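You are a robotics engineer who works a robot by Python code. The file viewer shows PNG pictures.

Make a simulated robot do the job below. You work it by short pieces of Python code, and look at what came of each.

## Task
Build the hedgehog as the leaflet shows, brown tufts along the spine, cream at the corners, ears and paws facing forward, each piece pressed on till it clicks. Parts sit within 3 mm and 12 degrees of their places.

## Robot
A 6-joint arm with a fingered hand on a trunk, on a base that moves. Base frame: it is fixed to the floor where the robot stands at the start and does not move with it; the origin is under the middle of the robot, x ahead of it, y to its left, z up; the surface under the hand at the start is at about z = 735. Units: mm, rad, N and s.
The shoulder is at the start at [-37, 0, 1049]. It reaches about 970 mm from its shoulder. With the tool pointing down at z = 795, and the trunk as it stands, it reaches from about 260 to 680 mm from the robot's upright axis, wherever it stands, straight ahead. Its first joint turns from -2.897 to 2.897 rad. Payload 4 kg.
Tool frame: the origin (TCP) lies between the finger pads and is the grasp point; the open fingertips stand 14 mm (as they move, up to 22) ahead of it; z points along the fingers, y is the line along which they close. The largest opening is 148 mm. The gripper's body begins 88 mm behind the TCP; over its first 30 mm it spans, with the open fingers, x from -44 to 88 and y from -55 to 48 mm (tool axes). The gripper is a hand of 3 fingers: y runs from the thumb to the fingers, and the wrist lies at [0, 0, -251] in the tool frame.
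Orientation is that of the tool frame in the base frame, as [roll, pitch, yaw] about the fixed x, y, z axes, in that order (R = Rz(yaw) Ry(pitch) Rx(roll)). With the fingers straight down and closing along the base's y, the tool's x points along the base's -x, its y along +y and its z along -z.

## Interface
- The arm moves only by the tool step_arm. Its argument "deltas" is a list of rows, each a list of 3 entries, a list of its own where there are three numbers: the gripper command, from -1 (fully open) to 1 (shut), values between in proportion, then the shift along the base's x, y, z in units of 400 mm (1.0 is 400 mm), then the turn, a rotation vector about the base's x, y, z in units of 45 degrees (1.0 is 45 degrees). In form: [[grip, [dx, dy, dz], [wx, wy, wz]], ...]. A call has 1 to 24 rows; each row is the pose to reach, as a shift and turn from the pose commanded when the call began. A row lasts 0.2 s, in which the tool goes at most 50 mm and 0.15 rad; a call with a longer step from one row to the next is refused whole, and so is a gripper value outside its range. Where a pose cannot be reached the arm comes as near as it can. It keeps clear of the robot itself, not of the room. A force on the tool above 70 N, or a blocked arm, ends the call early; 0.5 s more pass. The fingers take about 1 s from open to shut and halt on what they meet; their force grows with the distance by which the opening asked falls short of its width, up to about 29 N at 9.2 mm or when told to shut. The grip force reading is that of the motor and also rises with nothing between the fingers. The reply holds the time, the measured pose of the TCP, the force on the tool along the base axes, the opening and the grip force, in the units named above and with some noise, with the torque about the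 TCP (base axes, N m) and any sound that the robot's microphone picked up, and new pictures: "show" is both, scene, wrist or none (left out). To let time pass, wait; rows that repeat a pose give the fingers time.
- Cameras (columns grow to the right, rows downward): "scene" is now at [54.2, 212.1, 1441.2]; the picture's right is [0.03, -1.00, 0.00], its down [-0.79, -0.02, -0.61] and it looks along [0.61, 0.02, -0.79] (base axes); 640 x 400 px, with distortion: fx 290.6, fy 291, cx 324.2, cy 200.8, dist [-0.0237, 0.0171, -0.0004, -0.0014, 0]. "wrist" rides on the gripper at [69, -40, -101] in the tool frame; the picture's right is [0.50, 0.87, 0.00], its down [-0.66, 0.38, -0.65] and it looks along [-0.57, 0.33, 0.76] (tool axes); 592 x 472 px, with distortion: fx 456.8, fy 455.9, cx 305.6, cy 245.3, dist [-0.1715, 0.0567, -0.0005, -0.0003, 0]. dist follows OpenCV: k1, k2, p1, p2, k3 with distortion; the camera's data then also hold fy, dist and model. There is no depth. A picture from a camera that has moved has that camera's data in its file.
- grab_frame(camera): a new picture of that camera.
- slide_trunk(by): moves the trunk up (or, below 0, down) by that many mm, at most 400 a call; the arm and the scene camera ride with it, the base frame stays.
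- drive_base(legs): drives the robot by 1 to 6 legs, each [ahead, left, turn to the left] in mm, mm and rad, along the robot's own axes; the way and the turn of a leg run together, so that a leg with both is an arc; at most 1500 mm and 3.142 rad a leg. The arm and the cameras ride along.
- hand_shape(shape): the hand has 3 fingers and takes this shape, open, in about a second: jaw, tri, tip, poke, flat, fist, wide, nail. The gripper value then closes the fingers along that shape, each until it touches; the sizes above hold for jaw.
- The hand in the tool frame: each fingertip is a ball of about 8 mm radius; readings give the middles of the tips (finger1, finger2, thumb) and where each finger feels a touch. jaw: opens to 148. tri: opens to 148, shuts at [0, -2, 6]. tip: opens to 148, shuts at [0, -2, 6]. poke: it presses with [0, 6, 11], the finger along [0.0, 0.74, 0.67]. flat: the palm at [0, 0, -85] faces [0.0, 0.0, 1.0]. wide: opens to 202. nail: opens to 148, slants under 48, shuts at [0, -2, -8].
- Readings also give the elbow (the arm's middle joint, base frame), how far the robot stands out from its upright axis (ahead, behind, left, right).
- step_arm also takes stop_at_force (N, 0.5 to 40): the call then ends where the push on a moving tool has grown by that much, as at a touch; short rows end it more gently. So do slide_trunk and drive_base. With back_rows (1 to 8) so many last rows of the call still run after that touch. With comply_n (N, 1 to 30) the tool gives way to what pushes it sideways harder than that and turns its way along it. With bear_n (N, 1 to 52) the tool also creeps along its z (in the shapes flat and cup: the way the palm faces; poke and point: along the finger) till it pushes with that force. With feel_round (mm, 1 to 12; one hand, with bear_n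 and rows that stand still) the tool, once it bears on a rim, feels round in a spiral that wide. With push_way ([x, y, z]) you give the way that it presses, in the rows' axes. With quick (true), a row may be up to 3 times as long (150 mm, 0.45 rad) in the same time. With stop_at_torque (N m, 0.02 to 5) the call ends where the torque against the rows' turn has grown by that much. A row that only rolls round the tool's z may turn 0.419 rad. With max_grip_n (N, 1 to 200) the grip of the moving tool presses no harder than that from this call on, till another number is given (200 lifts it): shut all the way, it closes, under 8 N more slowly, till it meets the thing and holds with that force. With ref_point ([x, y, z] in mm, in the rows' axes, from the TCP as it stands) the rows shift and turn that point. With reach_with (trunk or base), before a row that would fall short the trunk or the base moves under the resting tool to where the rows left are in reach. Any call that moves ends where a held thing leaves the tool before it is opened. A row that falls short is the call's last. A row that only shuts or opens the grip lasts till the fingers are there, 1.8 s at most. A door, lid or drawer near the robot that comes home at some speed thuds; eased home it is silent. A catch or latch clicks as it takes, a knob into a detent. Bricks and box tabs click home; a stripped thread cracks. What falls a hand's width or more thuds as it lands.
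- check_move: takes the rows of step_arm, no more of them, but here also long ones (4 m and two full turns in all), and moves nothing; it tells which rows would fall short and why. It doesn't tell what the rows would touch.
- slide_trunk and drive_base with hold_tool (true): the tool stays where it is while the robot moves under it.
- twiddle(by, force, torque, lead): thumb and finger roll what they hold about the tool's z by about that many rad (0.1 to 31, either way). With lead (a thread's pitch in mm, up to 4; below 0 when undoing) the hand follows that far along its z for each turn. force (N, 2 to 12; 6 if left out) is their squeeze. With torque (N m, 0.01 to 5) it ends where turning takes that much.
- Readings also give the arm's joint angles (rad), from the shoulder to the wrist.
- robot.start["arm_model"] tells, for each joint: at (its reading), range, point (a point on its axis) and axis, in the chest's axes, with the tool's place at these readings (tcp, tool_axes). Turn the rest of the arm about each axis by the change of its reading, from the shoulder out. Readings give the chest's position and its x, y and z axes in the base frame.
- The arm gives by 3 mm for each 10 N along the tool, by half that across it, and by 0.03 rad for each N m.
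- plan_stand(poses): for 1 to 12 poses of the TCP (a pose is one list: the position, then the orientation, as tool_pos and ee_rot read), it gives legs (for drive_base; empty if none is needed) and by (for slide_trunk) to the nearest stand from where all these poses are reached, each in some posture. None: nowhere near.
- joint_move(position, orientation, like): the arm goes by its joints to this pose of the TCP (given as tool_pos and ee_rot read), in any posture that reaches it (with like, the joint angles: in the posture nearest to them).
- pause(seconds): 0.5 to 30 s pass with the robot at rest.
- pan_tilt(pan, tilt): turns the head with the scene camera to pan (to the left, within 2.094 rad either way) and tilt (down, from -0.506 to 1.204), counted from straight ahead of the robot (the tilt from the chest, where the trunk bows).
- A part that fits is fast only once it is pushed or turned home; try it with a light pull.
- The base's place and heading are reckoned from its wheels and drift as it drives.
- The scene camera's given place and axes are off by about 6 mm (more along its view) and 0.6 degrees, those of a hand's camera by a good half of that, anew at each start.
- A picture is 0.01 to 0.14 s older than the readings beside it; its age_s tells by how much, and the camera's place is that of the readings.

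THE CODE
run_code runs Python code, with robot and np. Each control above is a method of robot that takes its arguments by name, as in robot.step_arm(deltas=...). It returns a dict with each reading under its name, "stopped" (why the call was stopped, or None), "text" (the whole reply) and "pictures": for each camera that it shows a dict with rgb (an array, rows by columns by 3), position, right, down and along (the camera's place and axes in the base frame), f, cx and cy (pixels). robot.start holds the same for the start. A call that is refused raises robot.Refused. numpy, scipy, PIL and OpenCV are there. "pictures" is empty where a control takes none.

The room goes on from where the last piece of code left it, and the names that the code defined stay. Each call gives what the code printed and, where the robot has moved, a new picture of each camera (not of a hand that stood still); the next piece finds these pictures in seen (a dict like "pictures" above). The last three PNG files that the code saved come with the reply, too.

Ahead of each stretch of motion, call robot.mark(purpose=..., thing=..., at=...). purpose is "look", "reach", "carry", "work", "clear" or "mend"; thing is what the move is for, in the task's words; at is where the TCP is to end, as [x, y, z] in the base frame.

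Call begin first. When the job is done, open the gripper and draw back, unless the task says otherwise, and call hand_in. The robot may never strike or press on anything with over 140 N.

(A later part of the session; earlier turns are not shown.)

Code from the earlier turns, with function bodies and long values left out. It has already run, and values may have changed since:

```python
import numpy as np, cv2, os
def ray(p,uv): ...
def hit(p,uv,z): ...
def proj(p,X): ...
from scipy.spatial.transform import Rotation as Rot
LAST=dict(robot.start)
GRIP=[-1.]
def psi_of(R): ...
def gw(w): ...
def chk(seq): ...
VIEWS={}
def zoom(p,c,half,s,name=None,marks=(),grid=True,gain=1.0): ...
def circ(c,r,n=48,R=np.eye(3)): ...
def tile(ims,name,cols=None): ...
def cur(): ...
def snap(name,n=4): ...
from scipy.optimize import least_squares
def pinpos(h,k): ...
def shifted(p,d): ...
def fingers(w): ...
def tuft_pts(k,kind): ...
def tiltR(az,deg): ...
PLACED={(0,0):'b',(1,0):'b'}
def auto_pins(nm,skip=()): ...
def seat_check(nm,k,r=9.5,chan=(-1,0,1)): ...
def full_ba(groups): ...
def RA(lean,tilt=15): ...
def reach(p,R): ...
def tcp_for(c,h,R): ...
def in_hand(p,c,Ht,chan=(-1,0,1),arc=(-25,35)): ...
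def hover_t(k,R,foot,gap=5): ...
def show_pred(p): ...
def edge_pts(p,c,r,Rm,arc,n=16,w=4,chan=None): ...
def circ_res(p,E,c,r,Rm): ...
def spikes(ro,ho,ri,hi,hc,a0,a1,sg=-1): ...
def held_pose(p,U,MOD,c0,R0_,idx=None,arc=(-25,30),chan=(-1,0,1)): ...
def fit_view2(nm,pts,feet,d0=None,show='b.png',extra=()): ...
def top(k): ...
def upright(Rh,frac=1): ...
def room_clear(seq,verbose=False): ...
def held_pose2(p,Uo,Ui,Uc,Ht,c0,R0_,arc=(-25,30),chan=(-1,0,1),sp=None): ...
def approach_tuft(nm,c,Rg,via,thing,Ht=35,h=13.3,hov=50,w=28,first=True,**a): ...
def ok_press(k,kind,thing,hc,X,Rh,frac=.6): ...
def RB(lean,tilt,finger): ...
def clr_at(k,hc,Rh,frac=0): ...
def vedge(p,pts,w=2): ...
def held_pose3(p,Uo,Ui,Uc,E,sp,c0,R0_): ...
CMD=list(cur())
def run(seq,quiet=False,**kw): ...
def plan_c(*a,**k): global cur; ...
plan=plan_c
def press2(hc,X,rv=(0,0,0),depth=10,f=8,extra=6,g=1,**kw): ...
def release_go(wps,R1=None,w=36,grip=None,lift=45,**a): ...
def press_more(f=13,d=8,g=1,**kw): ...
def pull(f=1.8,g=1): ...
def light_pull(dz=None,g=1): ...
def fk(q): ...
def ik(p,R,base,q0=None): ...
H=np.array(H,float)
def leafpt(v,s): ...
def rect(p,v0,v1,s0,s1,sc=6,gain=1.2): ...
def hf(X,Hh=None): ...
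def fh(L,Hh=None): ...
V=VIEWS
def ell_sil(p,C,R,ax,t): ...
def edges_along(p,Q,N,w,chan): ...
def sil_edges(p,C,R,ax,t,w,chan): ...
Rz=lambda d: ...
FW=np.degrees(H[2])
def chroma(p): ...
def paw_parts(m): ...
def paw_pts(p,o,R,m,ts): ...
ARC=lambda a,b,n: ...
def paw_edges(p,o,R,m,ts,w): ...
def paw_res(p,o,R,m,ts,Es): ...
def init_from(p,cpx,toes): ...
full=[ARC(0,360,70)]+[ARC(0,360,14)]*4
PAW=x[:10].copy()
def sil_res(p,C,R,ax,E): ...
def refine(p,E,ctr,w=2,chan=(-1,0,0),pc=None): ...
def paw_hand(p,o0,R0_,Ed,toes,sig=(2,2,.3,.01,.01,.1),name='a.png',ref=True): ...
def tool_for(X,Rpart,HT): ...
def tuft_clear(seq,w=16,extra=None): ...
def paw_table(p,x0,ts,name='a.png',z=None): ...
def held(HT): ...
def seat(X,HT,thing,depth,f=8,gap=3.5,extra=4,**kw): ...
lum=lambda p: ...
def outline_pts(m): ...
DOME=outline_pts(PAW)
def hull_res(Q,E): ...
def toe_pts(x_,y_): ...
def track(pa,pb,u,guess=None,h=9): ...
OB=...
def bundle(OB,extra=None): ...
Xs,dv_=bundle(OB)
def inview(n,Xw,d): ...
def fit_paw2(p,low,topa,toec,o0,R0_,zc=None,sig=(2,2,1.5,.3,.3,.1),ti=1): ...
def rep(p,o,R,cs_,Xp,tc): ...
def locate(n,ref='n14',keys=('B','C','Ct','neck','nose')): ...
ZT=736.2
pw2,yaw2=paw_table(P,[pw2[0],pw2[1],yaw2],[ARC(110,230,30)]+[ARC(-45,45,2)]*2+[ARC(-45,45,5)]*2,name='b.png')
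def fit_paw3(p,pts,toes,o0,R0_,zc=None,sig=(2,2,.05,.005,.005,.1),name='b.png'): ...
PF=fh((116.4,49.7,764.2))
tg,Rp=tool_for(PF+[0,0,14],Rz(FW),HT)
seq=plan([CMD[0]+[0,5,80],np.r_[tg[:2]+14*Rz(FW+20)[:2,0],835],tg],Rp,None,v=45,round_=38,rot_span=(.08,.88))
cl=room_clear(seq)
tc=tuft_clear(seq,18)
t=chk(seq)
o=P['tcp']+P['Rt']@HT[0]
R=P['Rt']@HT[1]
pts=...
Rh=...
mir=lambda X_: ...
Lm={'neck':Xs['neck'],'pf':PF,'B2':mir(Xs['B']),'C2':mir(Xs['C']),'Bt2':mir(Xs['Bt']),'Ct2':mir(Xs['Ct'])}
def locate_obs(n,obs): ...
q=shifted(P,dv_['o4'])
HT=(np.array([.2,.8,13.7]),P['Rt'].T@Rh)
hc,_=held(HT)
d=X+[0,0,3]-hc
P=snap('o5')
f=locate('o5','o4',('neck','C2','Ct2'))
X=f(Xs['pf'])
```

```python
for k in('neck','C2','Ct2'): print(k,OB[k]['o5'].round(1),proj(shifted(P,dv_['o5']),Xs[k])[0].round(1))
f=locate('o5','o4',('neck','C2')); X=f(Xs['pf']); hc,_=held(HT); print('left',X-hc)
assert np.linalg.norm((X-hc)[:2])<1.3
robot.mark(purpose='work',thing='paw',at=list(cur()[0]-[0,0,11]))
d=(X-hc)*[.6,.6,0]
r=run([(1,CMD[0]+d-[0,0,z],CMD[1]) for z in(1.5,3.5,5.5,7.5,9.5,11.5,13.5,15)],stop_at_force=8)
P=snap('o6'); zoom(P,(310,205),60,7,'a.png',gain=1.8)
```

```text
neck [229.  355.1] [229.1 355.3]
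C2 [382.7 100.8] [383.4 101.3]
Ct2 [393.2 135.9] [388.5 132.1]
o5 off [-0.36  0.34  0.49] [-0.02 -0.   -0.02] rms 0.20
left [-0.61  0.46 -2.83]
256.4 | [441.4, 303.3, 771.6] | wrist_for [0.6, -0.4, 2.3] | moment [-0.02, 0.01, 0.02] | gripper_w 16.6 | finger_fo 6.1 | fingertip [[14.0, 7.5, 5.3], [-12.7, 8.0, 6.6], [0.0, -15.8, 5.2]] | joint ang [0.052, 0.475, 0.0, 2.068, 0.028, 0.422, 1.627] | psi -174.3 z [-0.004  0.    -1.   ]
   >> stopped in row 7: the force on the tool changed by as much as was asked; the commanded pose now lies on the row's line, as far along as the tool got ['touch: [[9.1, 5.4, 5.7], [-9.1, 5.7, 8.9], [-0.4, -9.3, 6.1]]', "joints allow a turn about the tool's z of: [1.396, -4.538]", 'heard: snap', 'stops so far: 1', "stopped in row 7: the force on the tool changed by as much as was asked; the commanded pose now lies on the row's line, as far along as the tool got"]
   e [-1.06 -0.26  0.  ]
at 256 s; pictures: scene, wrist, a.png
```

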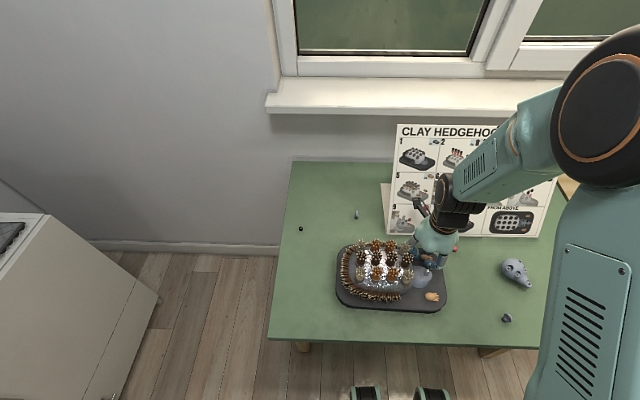

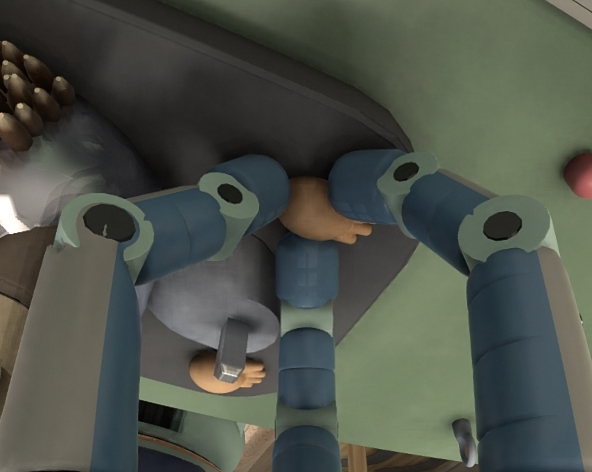

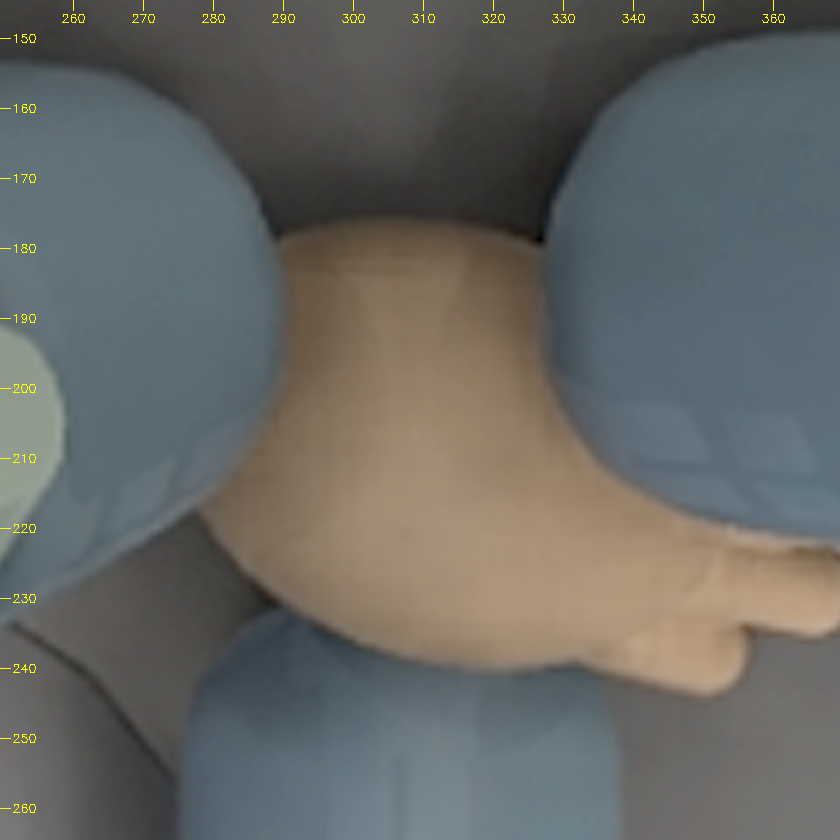

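```python
robot.mark(purpose='work',thing='paw',at=list(CMD[0]+[0,0,3]))
r=light_pull(3.2); P=snap('o7'); f=locate('o7','o5',('neck','C2')); X=f(Xs['pf']); print('pin in tool',P['Rt'].T@(X-P['tcp']),r.get('touch'))
zoom(P,(310,205),60,7,'b.png',gain=1.8,marks=paw_pts(P,X-[0,0,7.7]-Rz(FW)@[1,-.6,0],Rz(FW),PAW,full))
hs=[]
for nm,p in VIEWS.items():
    if 'Rt' not in p: continue
    d=np.array((468,72,760))-p['position']; L=np.linalg.norm(d)
    if d@p['along']/L<.72: continue
    q=proj(p,(468,72,760))[0]
    if 20<q[0]<572 and 20<q[1]<462: hs.append(nm); print(nm,p['position'].round(),int(L),q.round())
tile([zoom(V[n],proj(V[n],(466,68,760))[0],80,2,gain=1.4) for n in hs],'a.png',5)
```

```text
pull 3.2 mm: mean force [0.24, 0.21, -3.96] [-0.03, -0.01, 0.02] []
o7 off [-0.69 -1.18 -0.09] [-0.02 -0.   -0.02] rms 0.33
pin in tool [0.31 0.44 8.39] [[7.5, 5.6, 5.6], [-8.0, 5.6, 6.0], [0.0, -9.3, 7.1]]
a1 [307.  89. 982.] 274 [102. 145.]
j1 [407. -27. 918.] 196 [566. 238.]
k3 [433. 433. 962.] 415 [421. 452.]
k4 [430. 438. 949.] 413 [415. 453.]
k5 [430. 438. 949.] 414 [417. 450.]
k12 [ 432.  432. 1018.] 444 [417. 398.]
m1 [ 519.  209. 1018.] 296 [297. 184.]
m2 [804. -41. 913.] 386 [ 79. 415.]
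m4 [ 510.   99. 1006.] 251 [452.  42.]
n4 [264. 304. 901.] 339 [ 43. 405.]
n5 [264. 304. 901.] 339 [ 43. 405.]
n6 [272. 225. 863.] 268 [123. 444.]
n7 [273. 224. 863.] 268 [123. 444.]
n8 [277. 203. 863.] 253 [153. 437.]
n9 [271. 210. 853.] 257 [117. 455.]
n10 [271. 210. 853.] 257 [117. 455.]
n11 [265. 300. 895.] 333 [ 27. 404.]
n14 [260. 301. 881.] 331 [ 21. 426.]
n18 [260. 301. 879.] 331 [ 20. 430.]
at 258 s; pictures: scene, wrist, b.png, a.png
```

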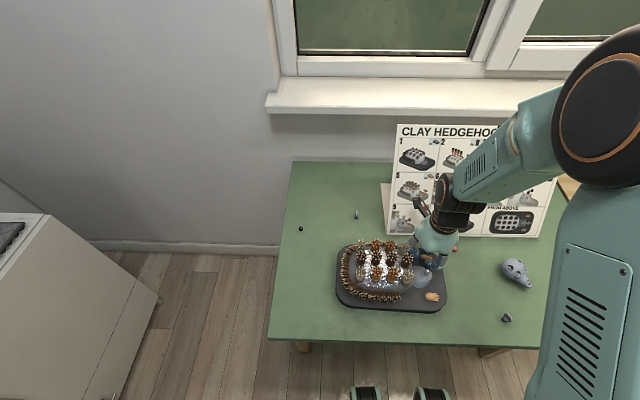

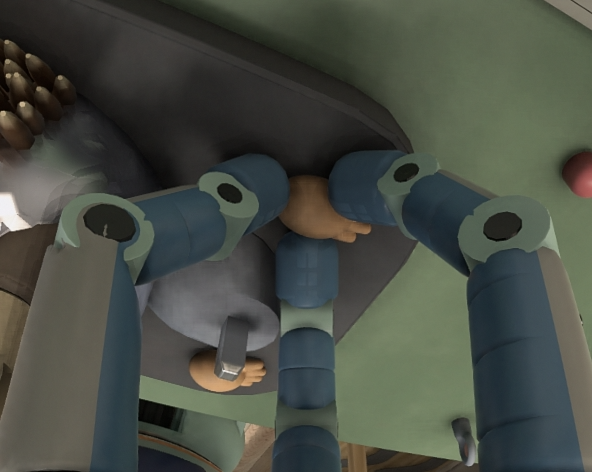

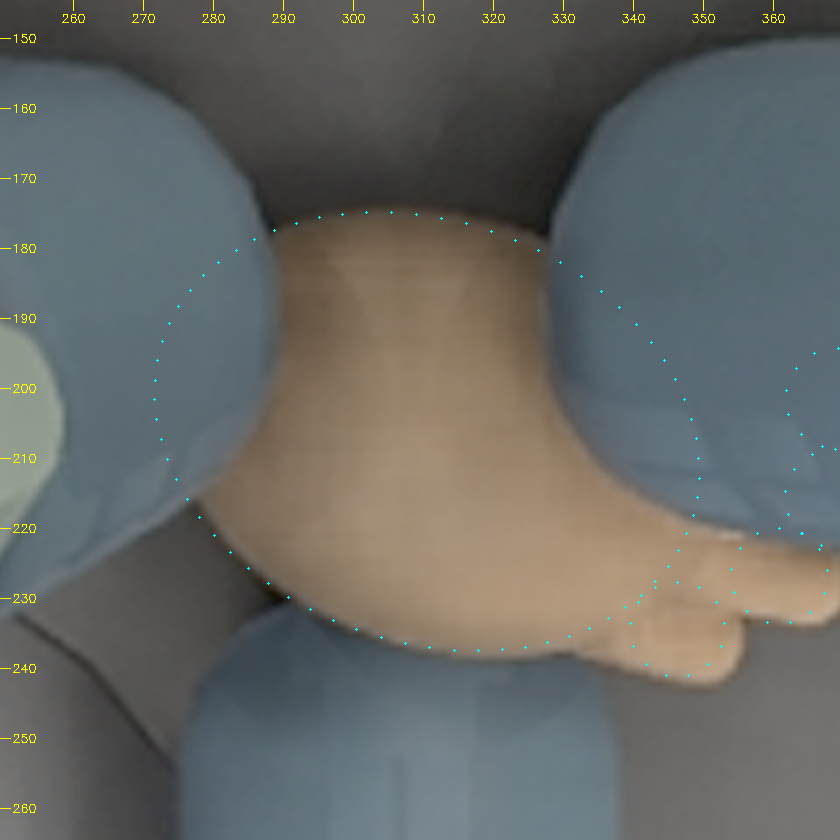

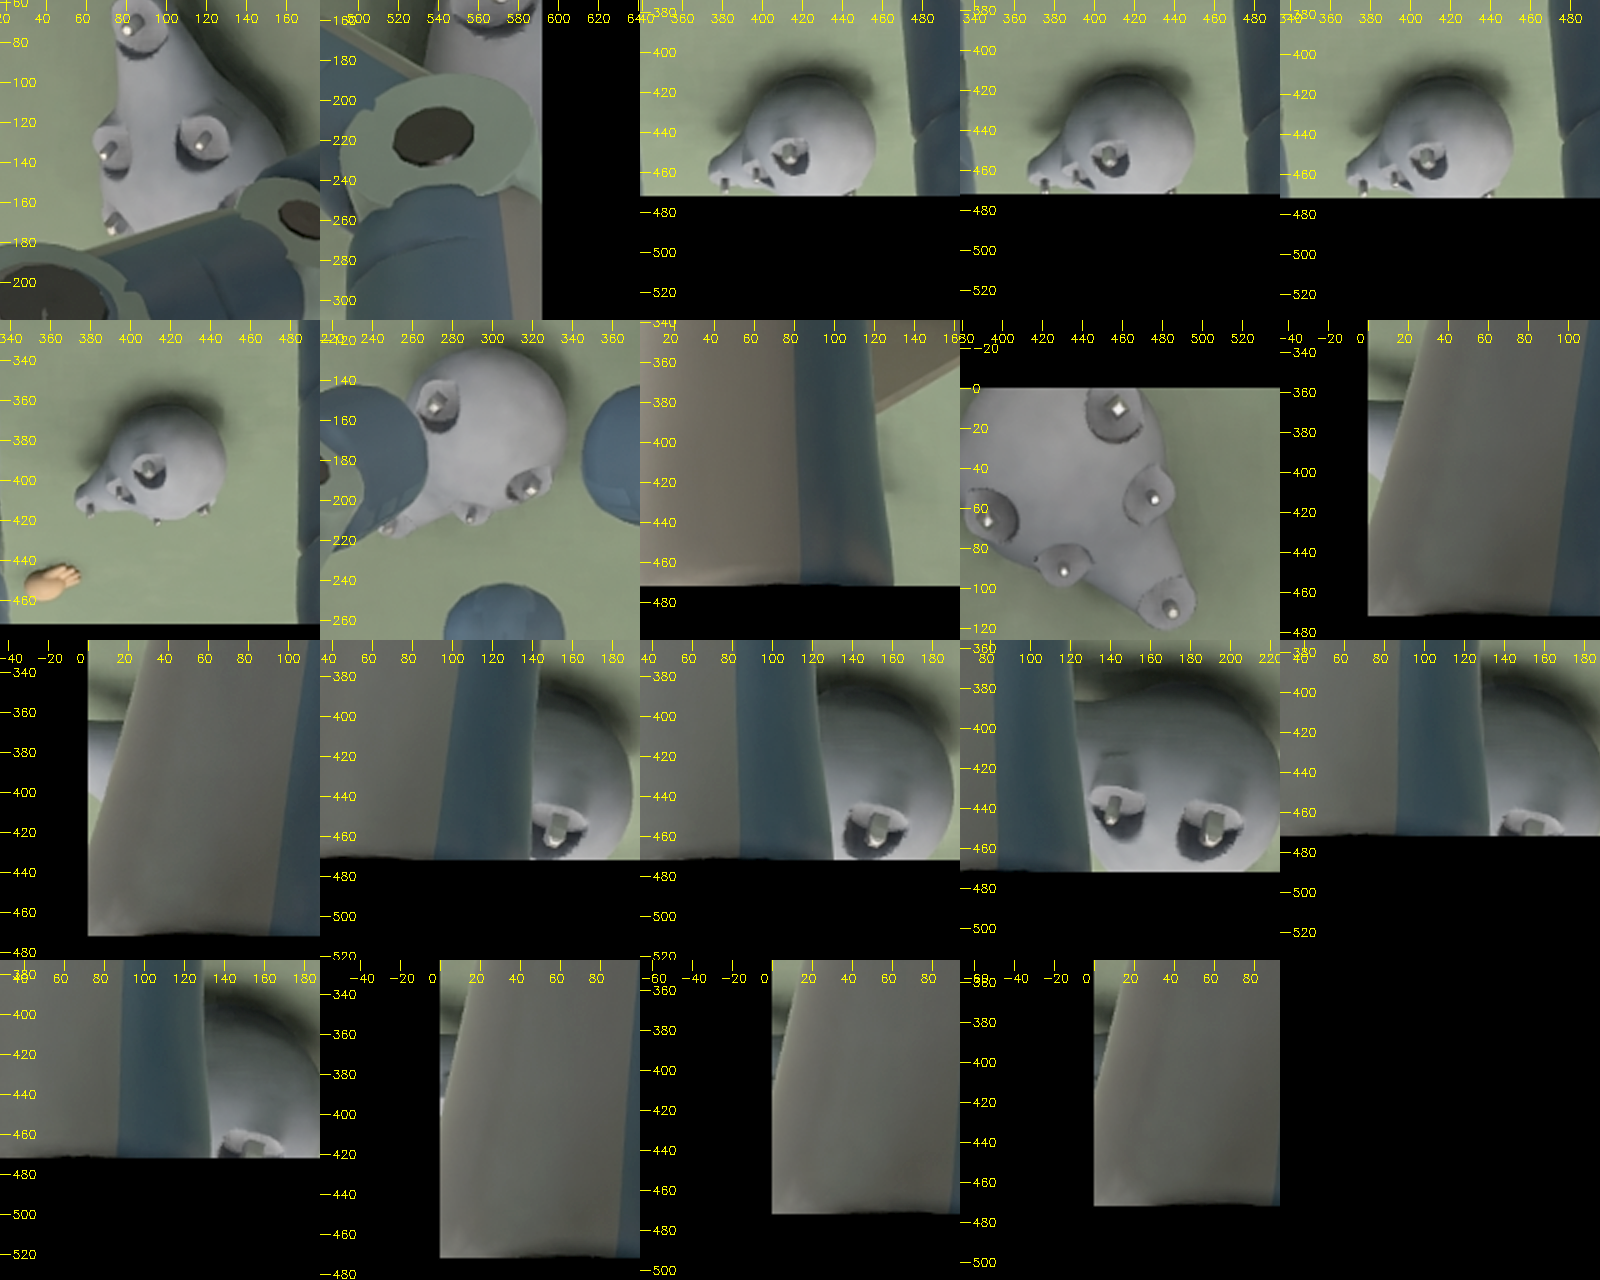

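```python
tile([zoom(V['a1'],(110,125),65,6,gain=1.2),zoom(V['m4'],(437,62),65,6,gain=1.2),zoom(V['m1'],(292,172),52,7,gain=1.2),zoom(V['k12'],(410,395),43,9,gain=1.2)],'a.png',2)
tile([zoom(V['n8'],(175,425),55,7,gain=1.4),zoom(V['k4'],(408,440),43,9,gain=1.2)],'b.png',2)
```

```text
at 258 s; pictures: a.png, b.png
```

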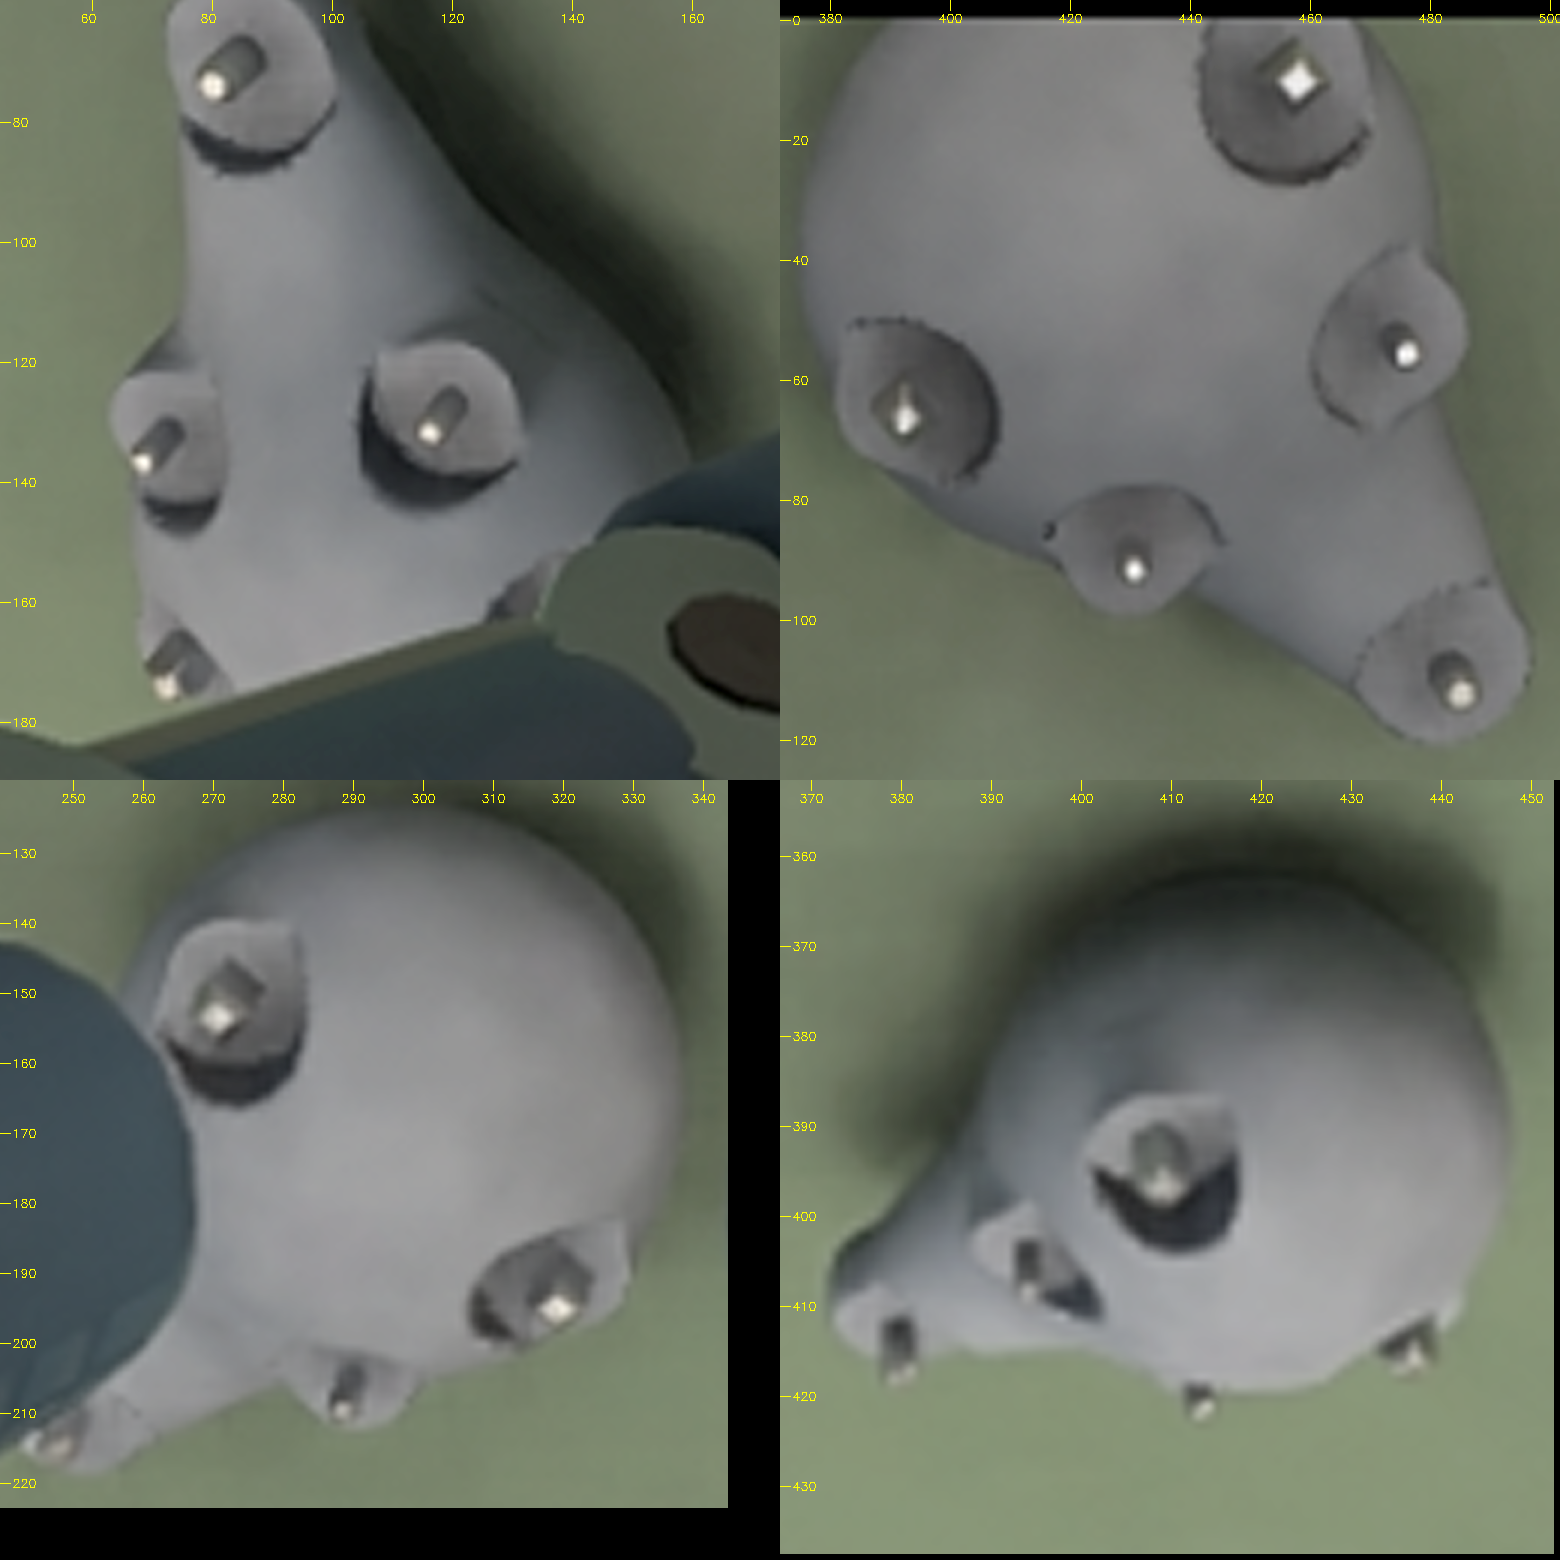

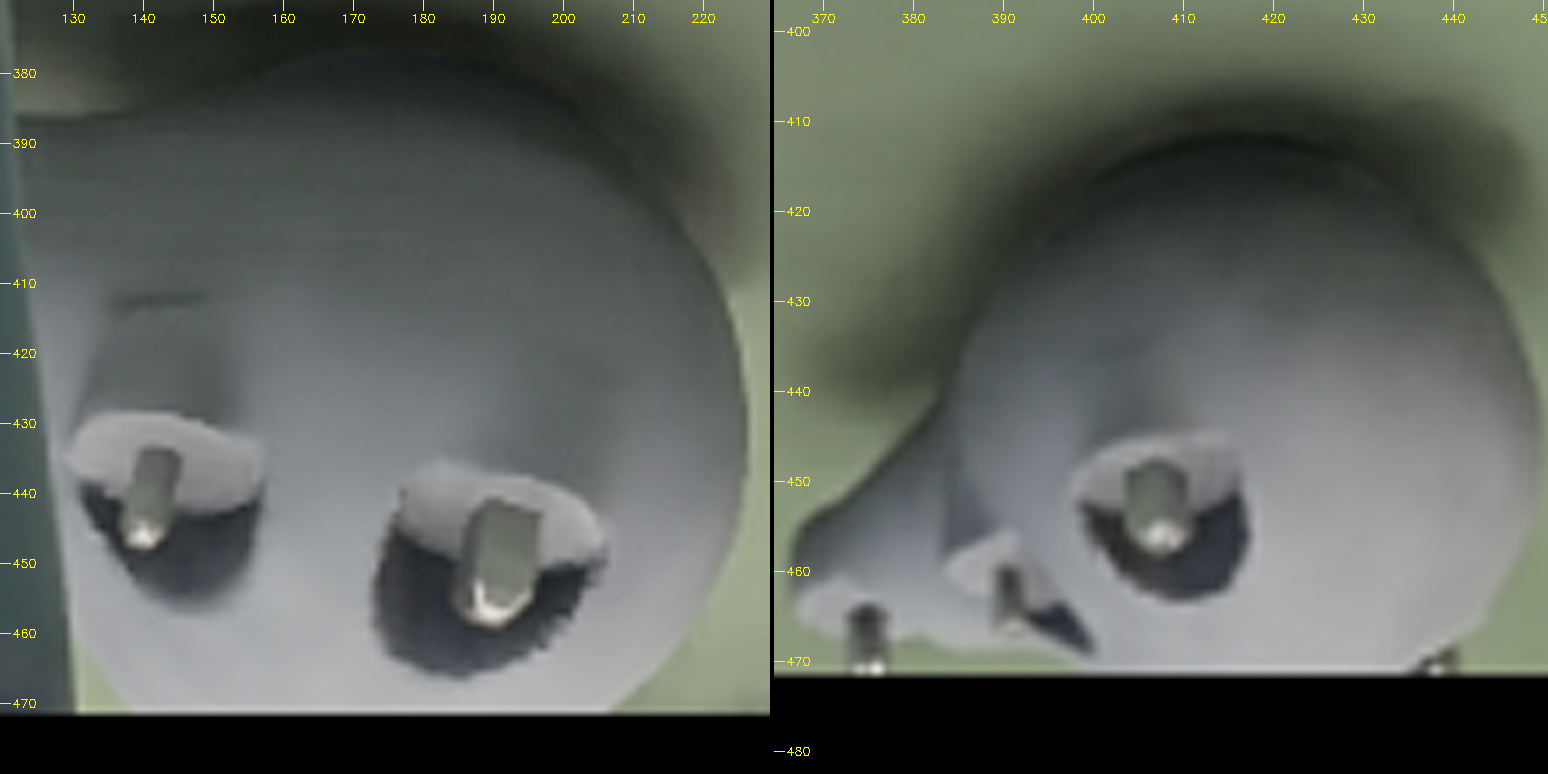

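```python
HO={'k12':{'eR':(409,397.3),'iR':(394.3,408.5),'n':(380,417.5),'iL':(413.5,421),'eL':(436.8,415.7)},
'm1':{'eR':(270.6,153.5),'eL':(319.3,195.2),'iL':(288.5,209.5),'n':(248,214.7)},
'n8':{'eR':(189.3,457),'iR':(140,446.3)},'k4':{'eR':(407.4,456.2),'iR':(390.8,466),'n':(375,470.5)},
'a1':{'n':(80,74),'iL':(68.5,136.7),'iR':(116.2,131.8),'eL':(72.5,174)},
'm4':{'eL':(458,10),'eR':(392.5,66),'iL':(476,55.5),'iR':(430.7,91.5),'n':(485,112.3)}}
def hmodel(m): return {'eL':np.array([-4.7,m[0],m[1]]),'eR':np.array([-4.7,-m[0],m[1]]),'iL':np.array([m[2],m[3],m[4]]),'iR':np.array([m[2],-m[3],m[4]]),'n':np.array([m[5],0,m[6]])}
SK={'m1':[(262,139),(272,131),(283,126),(296,123.6),(310,125),(322,131),(331,141),(336,153),(337.5,166),(335,178)],
'k12':[(391,385),(395,375),(402,367),(411,362.5),(421,361.6),(431,364.3),(439,370.5),(445,380),(447.7,391),(445.5,403),(425,419.3)],
'n8':[(165,379),(178,376.6),(191,379),(203,387),(213,398),(222,412),(226,428),(225,443),(219,457),(211,467)],
'm4':[(391,1),(383,10),(377.5,21),(375.2,34),(376,47),(474,5),(479,17),(481.3,29),(403,85)],
'a1':[(146,119),(154,127),(159,136)]}
nms=list(HO)
def hres(x):
    Hm=hmodel(x[:7]); ec=x[7:9]; ax=x[9:12]; out=[]
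    for i,n in enumerate(nms):
        d=x[15+4*i:19+4*i]; o=np.r_[x[12:14]+d[:2],ZT+d[2]]; R=Rz(x[14]+d[3]); p=V[n]
        out.append(((proj(p,o+np.array([Hm[k] for k in HO[n]])@R.T)-np.array(list(HO[n].values())))/.4).ravel())
        if n in SK: out.append(sil_res(p,o+R@[ec[0],0,ec[1]],R,ax,SK[n])/.5)
        sg=1 if n=='n8' else 2.5; out.append(d/[sg,sg,.7,.5])
    out.append((x[15+4*1:17+4*1]-x[15+4*5:17+4*5])/1.); return np.concatenate(out)
o=least_squares(hres,np.r_[19.2,42,16,12.4,40,45,30,0,22,26,25,23,475,75,214,np.zeros(4*len(nms))],loss='soft_l1'); x=o.x
print(x[:15],np.std(o.fun)); print(dict(zip(nms,x[15:].reshape(-1,4).round(1).tolist())))
HM=hmodel(x[:7]); SKULL=(np.array([x[7],0,x[8]]),x[9:12]); HEAD=(np.r_[x[12:14],ZT],x[14]); xh=x.copy()
def head_marks(p,o,R): return [proj(p,ell_sil(p,o+R@SKULL[0],R,SKULL[1],ARC(0,360,90)))]+[proj(p,o+R@v) for v in HM.values()]
ims=[]
for i,n in enumerate(nms):
    d=x[15+4*i:19+4*i]; o_=np.r_[x[12:14]+d[:2],ZT+d[2]]; R=Rz(x[14]+d[3]); ims.append(zoom(V[n],proj(V[n],o_+R@[10,0,25])[0],75,3,gain=1.5,marks=head_marks(V[n],o_,R)))
tile(ims,'a.png',3)
```

```text
[ 19.38  40.4   17.21  13.42  39.41  46.15  29.86  -0.77  20.96  26.5   26.19  26.6  468.22  81.8  221.9 ] 1.1284165307742744
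{'k12': [0.2, -3.3, -0.0, 0.3], 'm1': [-0.2, 2.2, -0.0, -0.1], 'n8': [-0.1, 0.3, -0.0, -0.3], 'k4': [0.3, -0.8, 0.0, 0.1], 'a1': [-0.3, -4.2, -1.3, 0.0], 'm4': [0.7, 1.8, 2.0, -0.0]}
at 258 s; pictures: a.png
```

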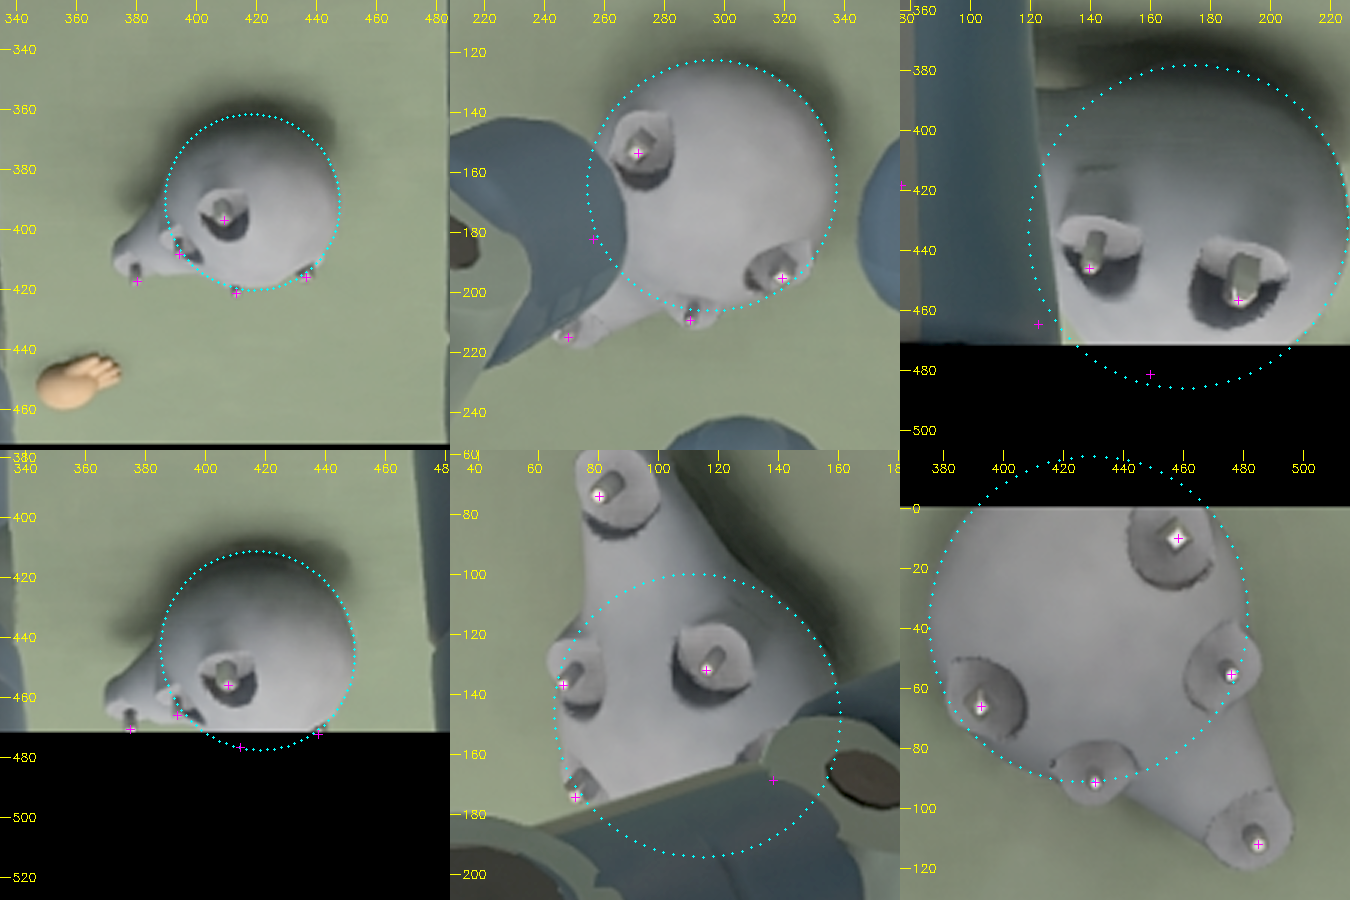

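```python
c0=SKULL[0].copy(); HM={k:v-[c0[0],0,0] for k,v in HM.items()}; SKULL=(np.array([0,0,21.]),np.array([26.45]*3)); HEAD=(HEAD[0]+Rz(HEAD[1])@[c0[0],0,0],HEAD[1]); print(HM,HEAD)
def hit_plane(p,u,X0,n): d=ray(p,u); return p['position']+d*((np.array(X0)-p['position'])@n)/(d@n)
zoom(V['n11'],(374,298),36,9,'a.png',gain=2.2)
lat=Rz(FW)[:,1]
for u in((361,274),(380.5,268)): print(hf(hit_plane(shifted(V['n11'],dv_['n11']),u,Xs['neck']-4*lat,lat)))
NK=fh((111.45,-.1,795.3)); ob=np.vstack([tuft_pts(q,t) for q,t in PLACED.items()]+[circ(pinpos(H,(3,j))-[0,0,z],11,24) for j in(-1,0,1) for z in(10,15,20,25,30)])
for tl in(25,28,31,34):
    R=RA(FW,tl); C=np.r_[NK[:2],776.5+21]; tcp=C-R@[0,0,5]; row=[]
    for w in(51,60):
        Pf,Rad=fingers(w); Pw=tcp+Pf@R.T; row.append(round(float((np.linalg.norm(Pw[:,None]-ob[None],axis=2)-Rad[:,None]).min()),1))
    Pf,Rad=fingers(62); print(tl,row,'lowest over table',(21+((Pf-[0,0,5])@R.T)[:,2]-9.5).min().round(1),ik(tcp,R,LAST['robot x, y, heading']),ik(HEAD[0]+[0,0,25],RA(HEAD[1],tl),LAST['robot x, y, heading']))
```

```text
{'eL': array([-3.93, 19.38, 40.4 ]), 'eR': array([ -3.93, -19.38,  40.4 ]), 'iL': array([17.98, 13.42, 39.41]), 'iR': array([ 17.98, -13.42,  39.41]), 'n': array([46.92,  0.  , 29.86])} (array([468.8 ,  82.32, 736.2 ]), np.float64(221.90419783678132))
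[114.54  -4.1  772.48]
[106.82  -4.1  772.44]
25 [8.1, 5.7] lowest over table 2.4 (array([0.33, 0.41, 0.  , 2.21, 0.84, 0.66, 0.54]), 0.0) (array([0.75, 0.6 , 0.  , 2.07, 1.28, 0.56, 0.72]), 0.0)
28 [10.5, 6.6] lowest over table 1.5 (array([0.36, 0.43, 0.  , 2.19, 0.88, 0.71, 0.49]), 0.0) (array([0.78, 0.62, 0.  , 2.08, 1.36, 0.6 , 0.63]), 0.0)
31 [11.4, 7.4] lowest over table 0.6 (array([0.38, 0.46, 0.  , 2.18, 0.91, 0.76, 0.44]), 0.0) (array([0.8 , 0.63, 0.  , 2.09, 1.42, 0.65, 0.55]), 0.0)
34 [12.2, 8.5] lowest over table -0.2 (array([0.41, 0.48, 0.  , 2.16, 0.93, 0.81, 0.4 ]), 0.0) (array([0.82, 0.65, 0.  , 2.09, 1.47, 0.7 , 0.48]), 0.0)
at 258 s; pictures: a.png
```

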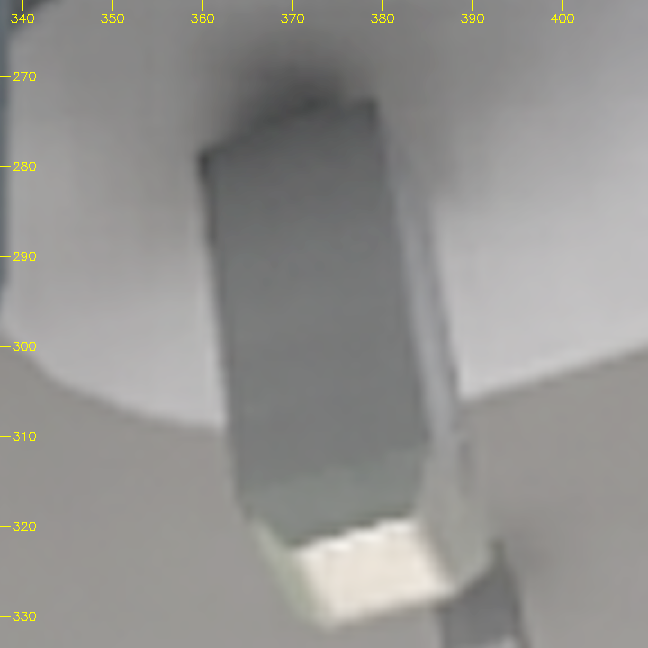

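```python
for u in((360,278.5),(379.3,272.5)): print(hf(hit_plane(shifted(V['n11'],dv_['n11']),u,Xs['neck']-4*lat,lat)))
TL=26; Rg=RA(HEAD[1],TL); g=HEAD[0]+[0,0,21]-Rg@[0,0,5]; hv=g-42*Rg[:,2]
p0,Ra=CMD[0].copy(),CMD[1].copy(); aw=Rz(FW+20)[:,0]
g0=GRIP[0]; GRIP[0]=gw(27)
seq=[(gw(27),p0+aw*.5,Ra)]+plan([p0+aw*4+[0,0,50],hv+[0,40,40],hv],Rg,gw(66),v=40,round_=35,rot_span=(.25,.92),grip_span=(.3,.8)); GRIP[0]=g0
headpts=lambda o,R:np.vstack([o+SKULL[0]+26.45*np.array([[np.cos(a)*np.cos(b),np.sin(a)*np.cos(b),np.sin(b)] for a in np.linspace(0,6.28,24) for b in np.linspace(-.9,1.5,9)])]+[o+R@v for v in HM.values()]+[o+R@(HM['n']+[6,0,-8])])
def clear_of(seq,ob):
    out=[]
    for g_,p,R in seq:
        Pf,Rad=fingers(min(max((1-g_)*74,16),90)); Pf=np.vstack([Pf,[[72,-41,-108]],[[0,0,-110]]]); Rad=np.r_[Rad,22,45]
        out.append(int((np.linalg.norm((p+Pf@R.T)[:,None]-ob[None],axis=2)-Rad[:,None]).min()))
    return out
tc=clear_of(seq,ob); hcl=clear_of(seq,headpts(HEAD[0],Rz(HEAD[1]))); print(tc,hcl); cl=room_clear(seq); t=chk(seq)
assert min(tc)>=2 and min(hcl)>8 and cl>20 and 'fall short' not in t
robot.mark(purpose='reach',thing='head',at=list(g)); r=run(seq)
P=snap('p1'); zoom(P,(315,190),130,4,'a.png',gain=1.3,marks=head_marks(P,HEAD[0],Rz(HEAD[1])))
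```

```text
[115.14  -4.1  774.64]
[107.56  -4.1  774.54]
[5, 5, 6, 14, 35, 58, 83, 110, 137, 165, 194, 219, 240, 249, 252] [171, 172, 174, 173, 155, 130, 106, 83, 62, 45, 34, 26, 19, 19, 21]
{'fingers-leaf': 60, 'cam-leaf': 48}
15 rows; every row is in reach
261.8 | [452.7, 68.3, 798.5] | wrist_for [0.4, 0.1, -0.6] | moment [-0.02, 0.0, -0.02] | gripper_w 64.6 | finger_fo 0.1 | fingertip [[35.3, 20.3, 5.5], [-35.2, 20.5, 6.2], [0.3, -41.3, 5.9]] | joint ang [0.812, 0.511, 0.0, 2.107, 1.185, 0.614, 0.782] | psi 131.9 z [ 0.328  0.291 -0.899]
   >> None ["joints allow a turn about the tool's z of: [2.094, -3.665]", 'stops so far: 1']
   e [-0.76 -0.26 -0.94]
at 262 s; pictures: scene, wrist, a.png
```

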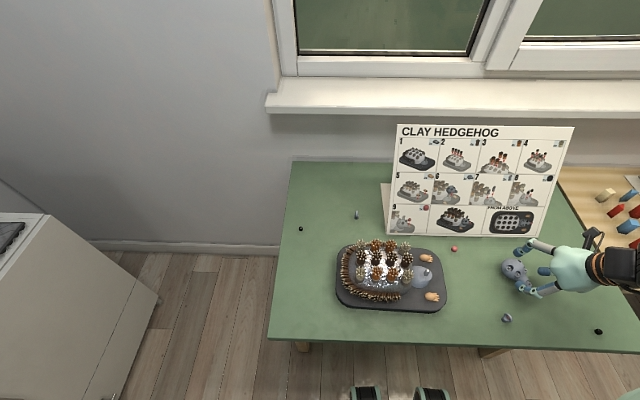

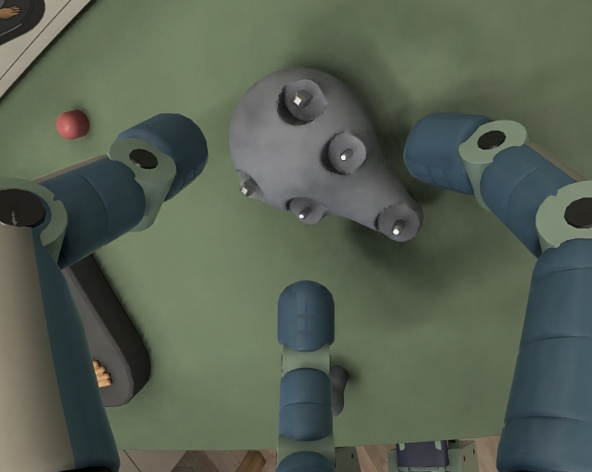

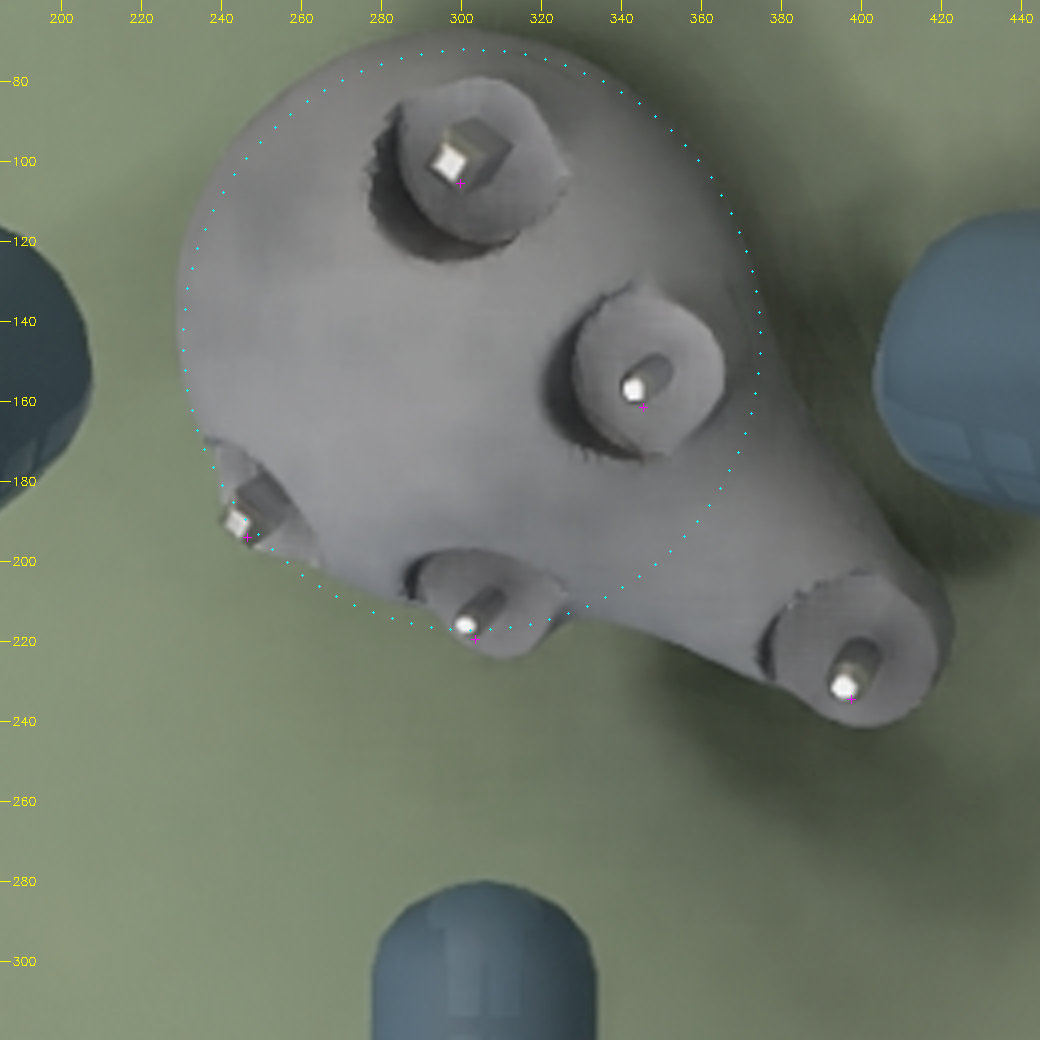

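```python
def spot(p,u,r=2.6):
    im=p['rgb'].astype(float).mean(2); u=np.array(u,float)
    for it in range(3):
        x0,y0=int(round(u[0])),int(round(u[1])); R_=int(r+2); ys,xs=np.mgrid[y0-R_:y0+R_+1,x0-R_:x0+R_+1]; v=im[ys,xs]; m=np.hypot(xs-u[0],ys-u[1])<=r+1.5
        w=np.clip(v-(.55*v[m].max()+.45*np.percentile(v[m],25)),0,None)*m; u=np.array([(w*xs).sum(),(w*ys).sum()])/w.sum()
    return u
HO['p1']={k:spot(P,u) for k,u in dict(eL=(297.2,100.4),eR=(244.2,190.5),iL=(343,157),iR=(301,216),n=(395.7,231.4)).items()}
SK['p1']=refine(P,[(229,135),(230.5,120),(235,105),(244,92),(256,80),(270,72.5),(285,68.3),(300,67),(315,68.5),(330,73.5),(231,155),(272,205),(282,208.7)],(301,140),2,(0,0,0) and None,pc=P)
nms=list(HO)
def hres(x):
    Hm=hmodel(x[:7]); ec=x[7:9]; ax=x[9:12]; out=[]
    for i,n in enumerate(nms):
        d=x[15+4*i:19+4*i]; o=np.r_[x[12:14]+d[:2],ZT+d[2]]; R=Rz(x[14]+d[3]); p=V[n]
        out.append(((proj(p,o+np.array([Hm[k] for k in HO[n]])@R.T)-np.array(list(HO[n].values())))/(.25 if n=='p1' else .5)).ravel())
        if n in SK: out.append(sil_res(p,o+R@[ec[0],0,ec[1]],R,ax,SK[n])/(.35 if n=='p1' else .8))
        sg=.8 if n in('n8','p1') else 3; out.append(d/[sg,sg,.7,.5])
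    out.append((x[15+4*1:17+4*1]-x[15+4*5:17+4*5])/1.); return np.concatenate(out)
o=least_squares(hres,np.r_[xh,np.zeros(4)],loss='soft_l1'); x=o.x; print(x[:15],np.std(o.fun),x[-4:])
HM={k:v-[x[7],0,0] for k,v in hmodel(x[:7]).items()}; SKULL=(np.array([0,0,x[8]]),x[9:12].copy()); d=x[-4:]; yw=x[14]+d[3]
HEAD=(np.r_[x[12:14]+d[:2],ZT+d[2]]+Rz(yw)@[x[7],0,0],yw); print(HM,SKULL,HEAD)
zoom(P,(315,160),110,5,'a.png',gain=1.3,marks=head_marks(P,HEAD[0],Rz(HEAD[1])))
```

```text
[ 19.43  40.2   17.14  13.42  39.45  46.07  30.1   -1.1   20.28  26.74  26.19  25.6  468.92  81.72 221.83] 0.841981893758189 [0.92 0.19 0.79 0.02]
{'eL': array([-3.6 , 19.43, 40.2 ]), 'eR': array([ -3.6 , -19.43,  40.2 ]), 'iL': array([18.25, 13.42, 39.45]), 'iR': array([ 18.25, -13.42,  39.45]), 'n': array([47.17,  0.  , 30.1 ])} (array([ 0.  ,  0.  , 20.28]), array([26.74, 26.19, 25.6 ])) (array([470.66,  82.65, 736.99]), np.float64(221.85579950819306))
at 262 s; pictures: a.png
```

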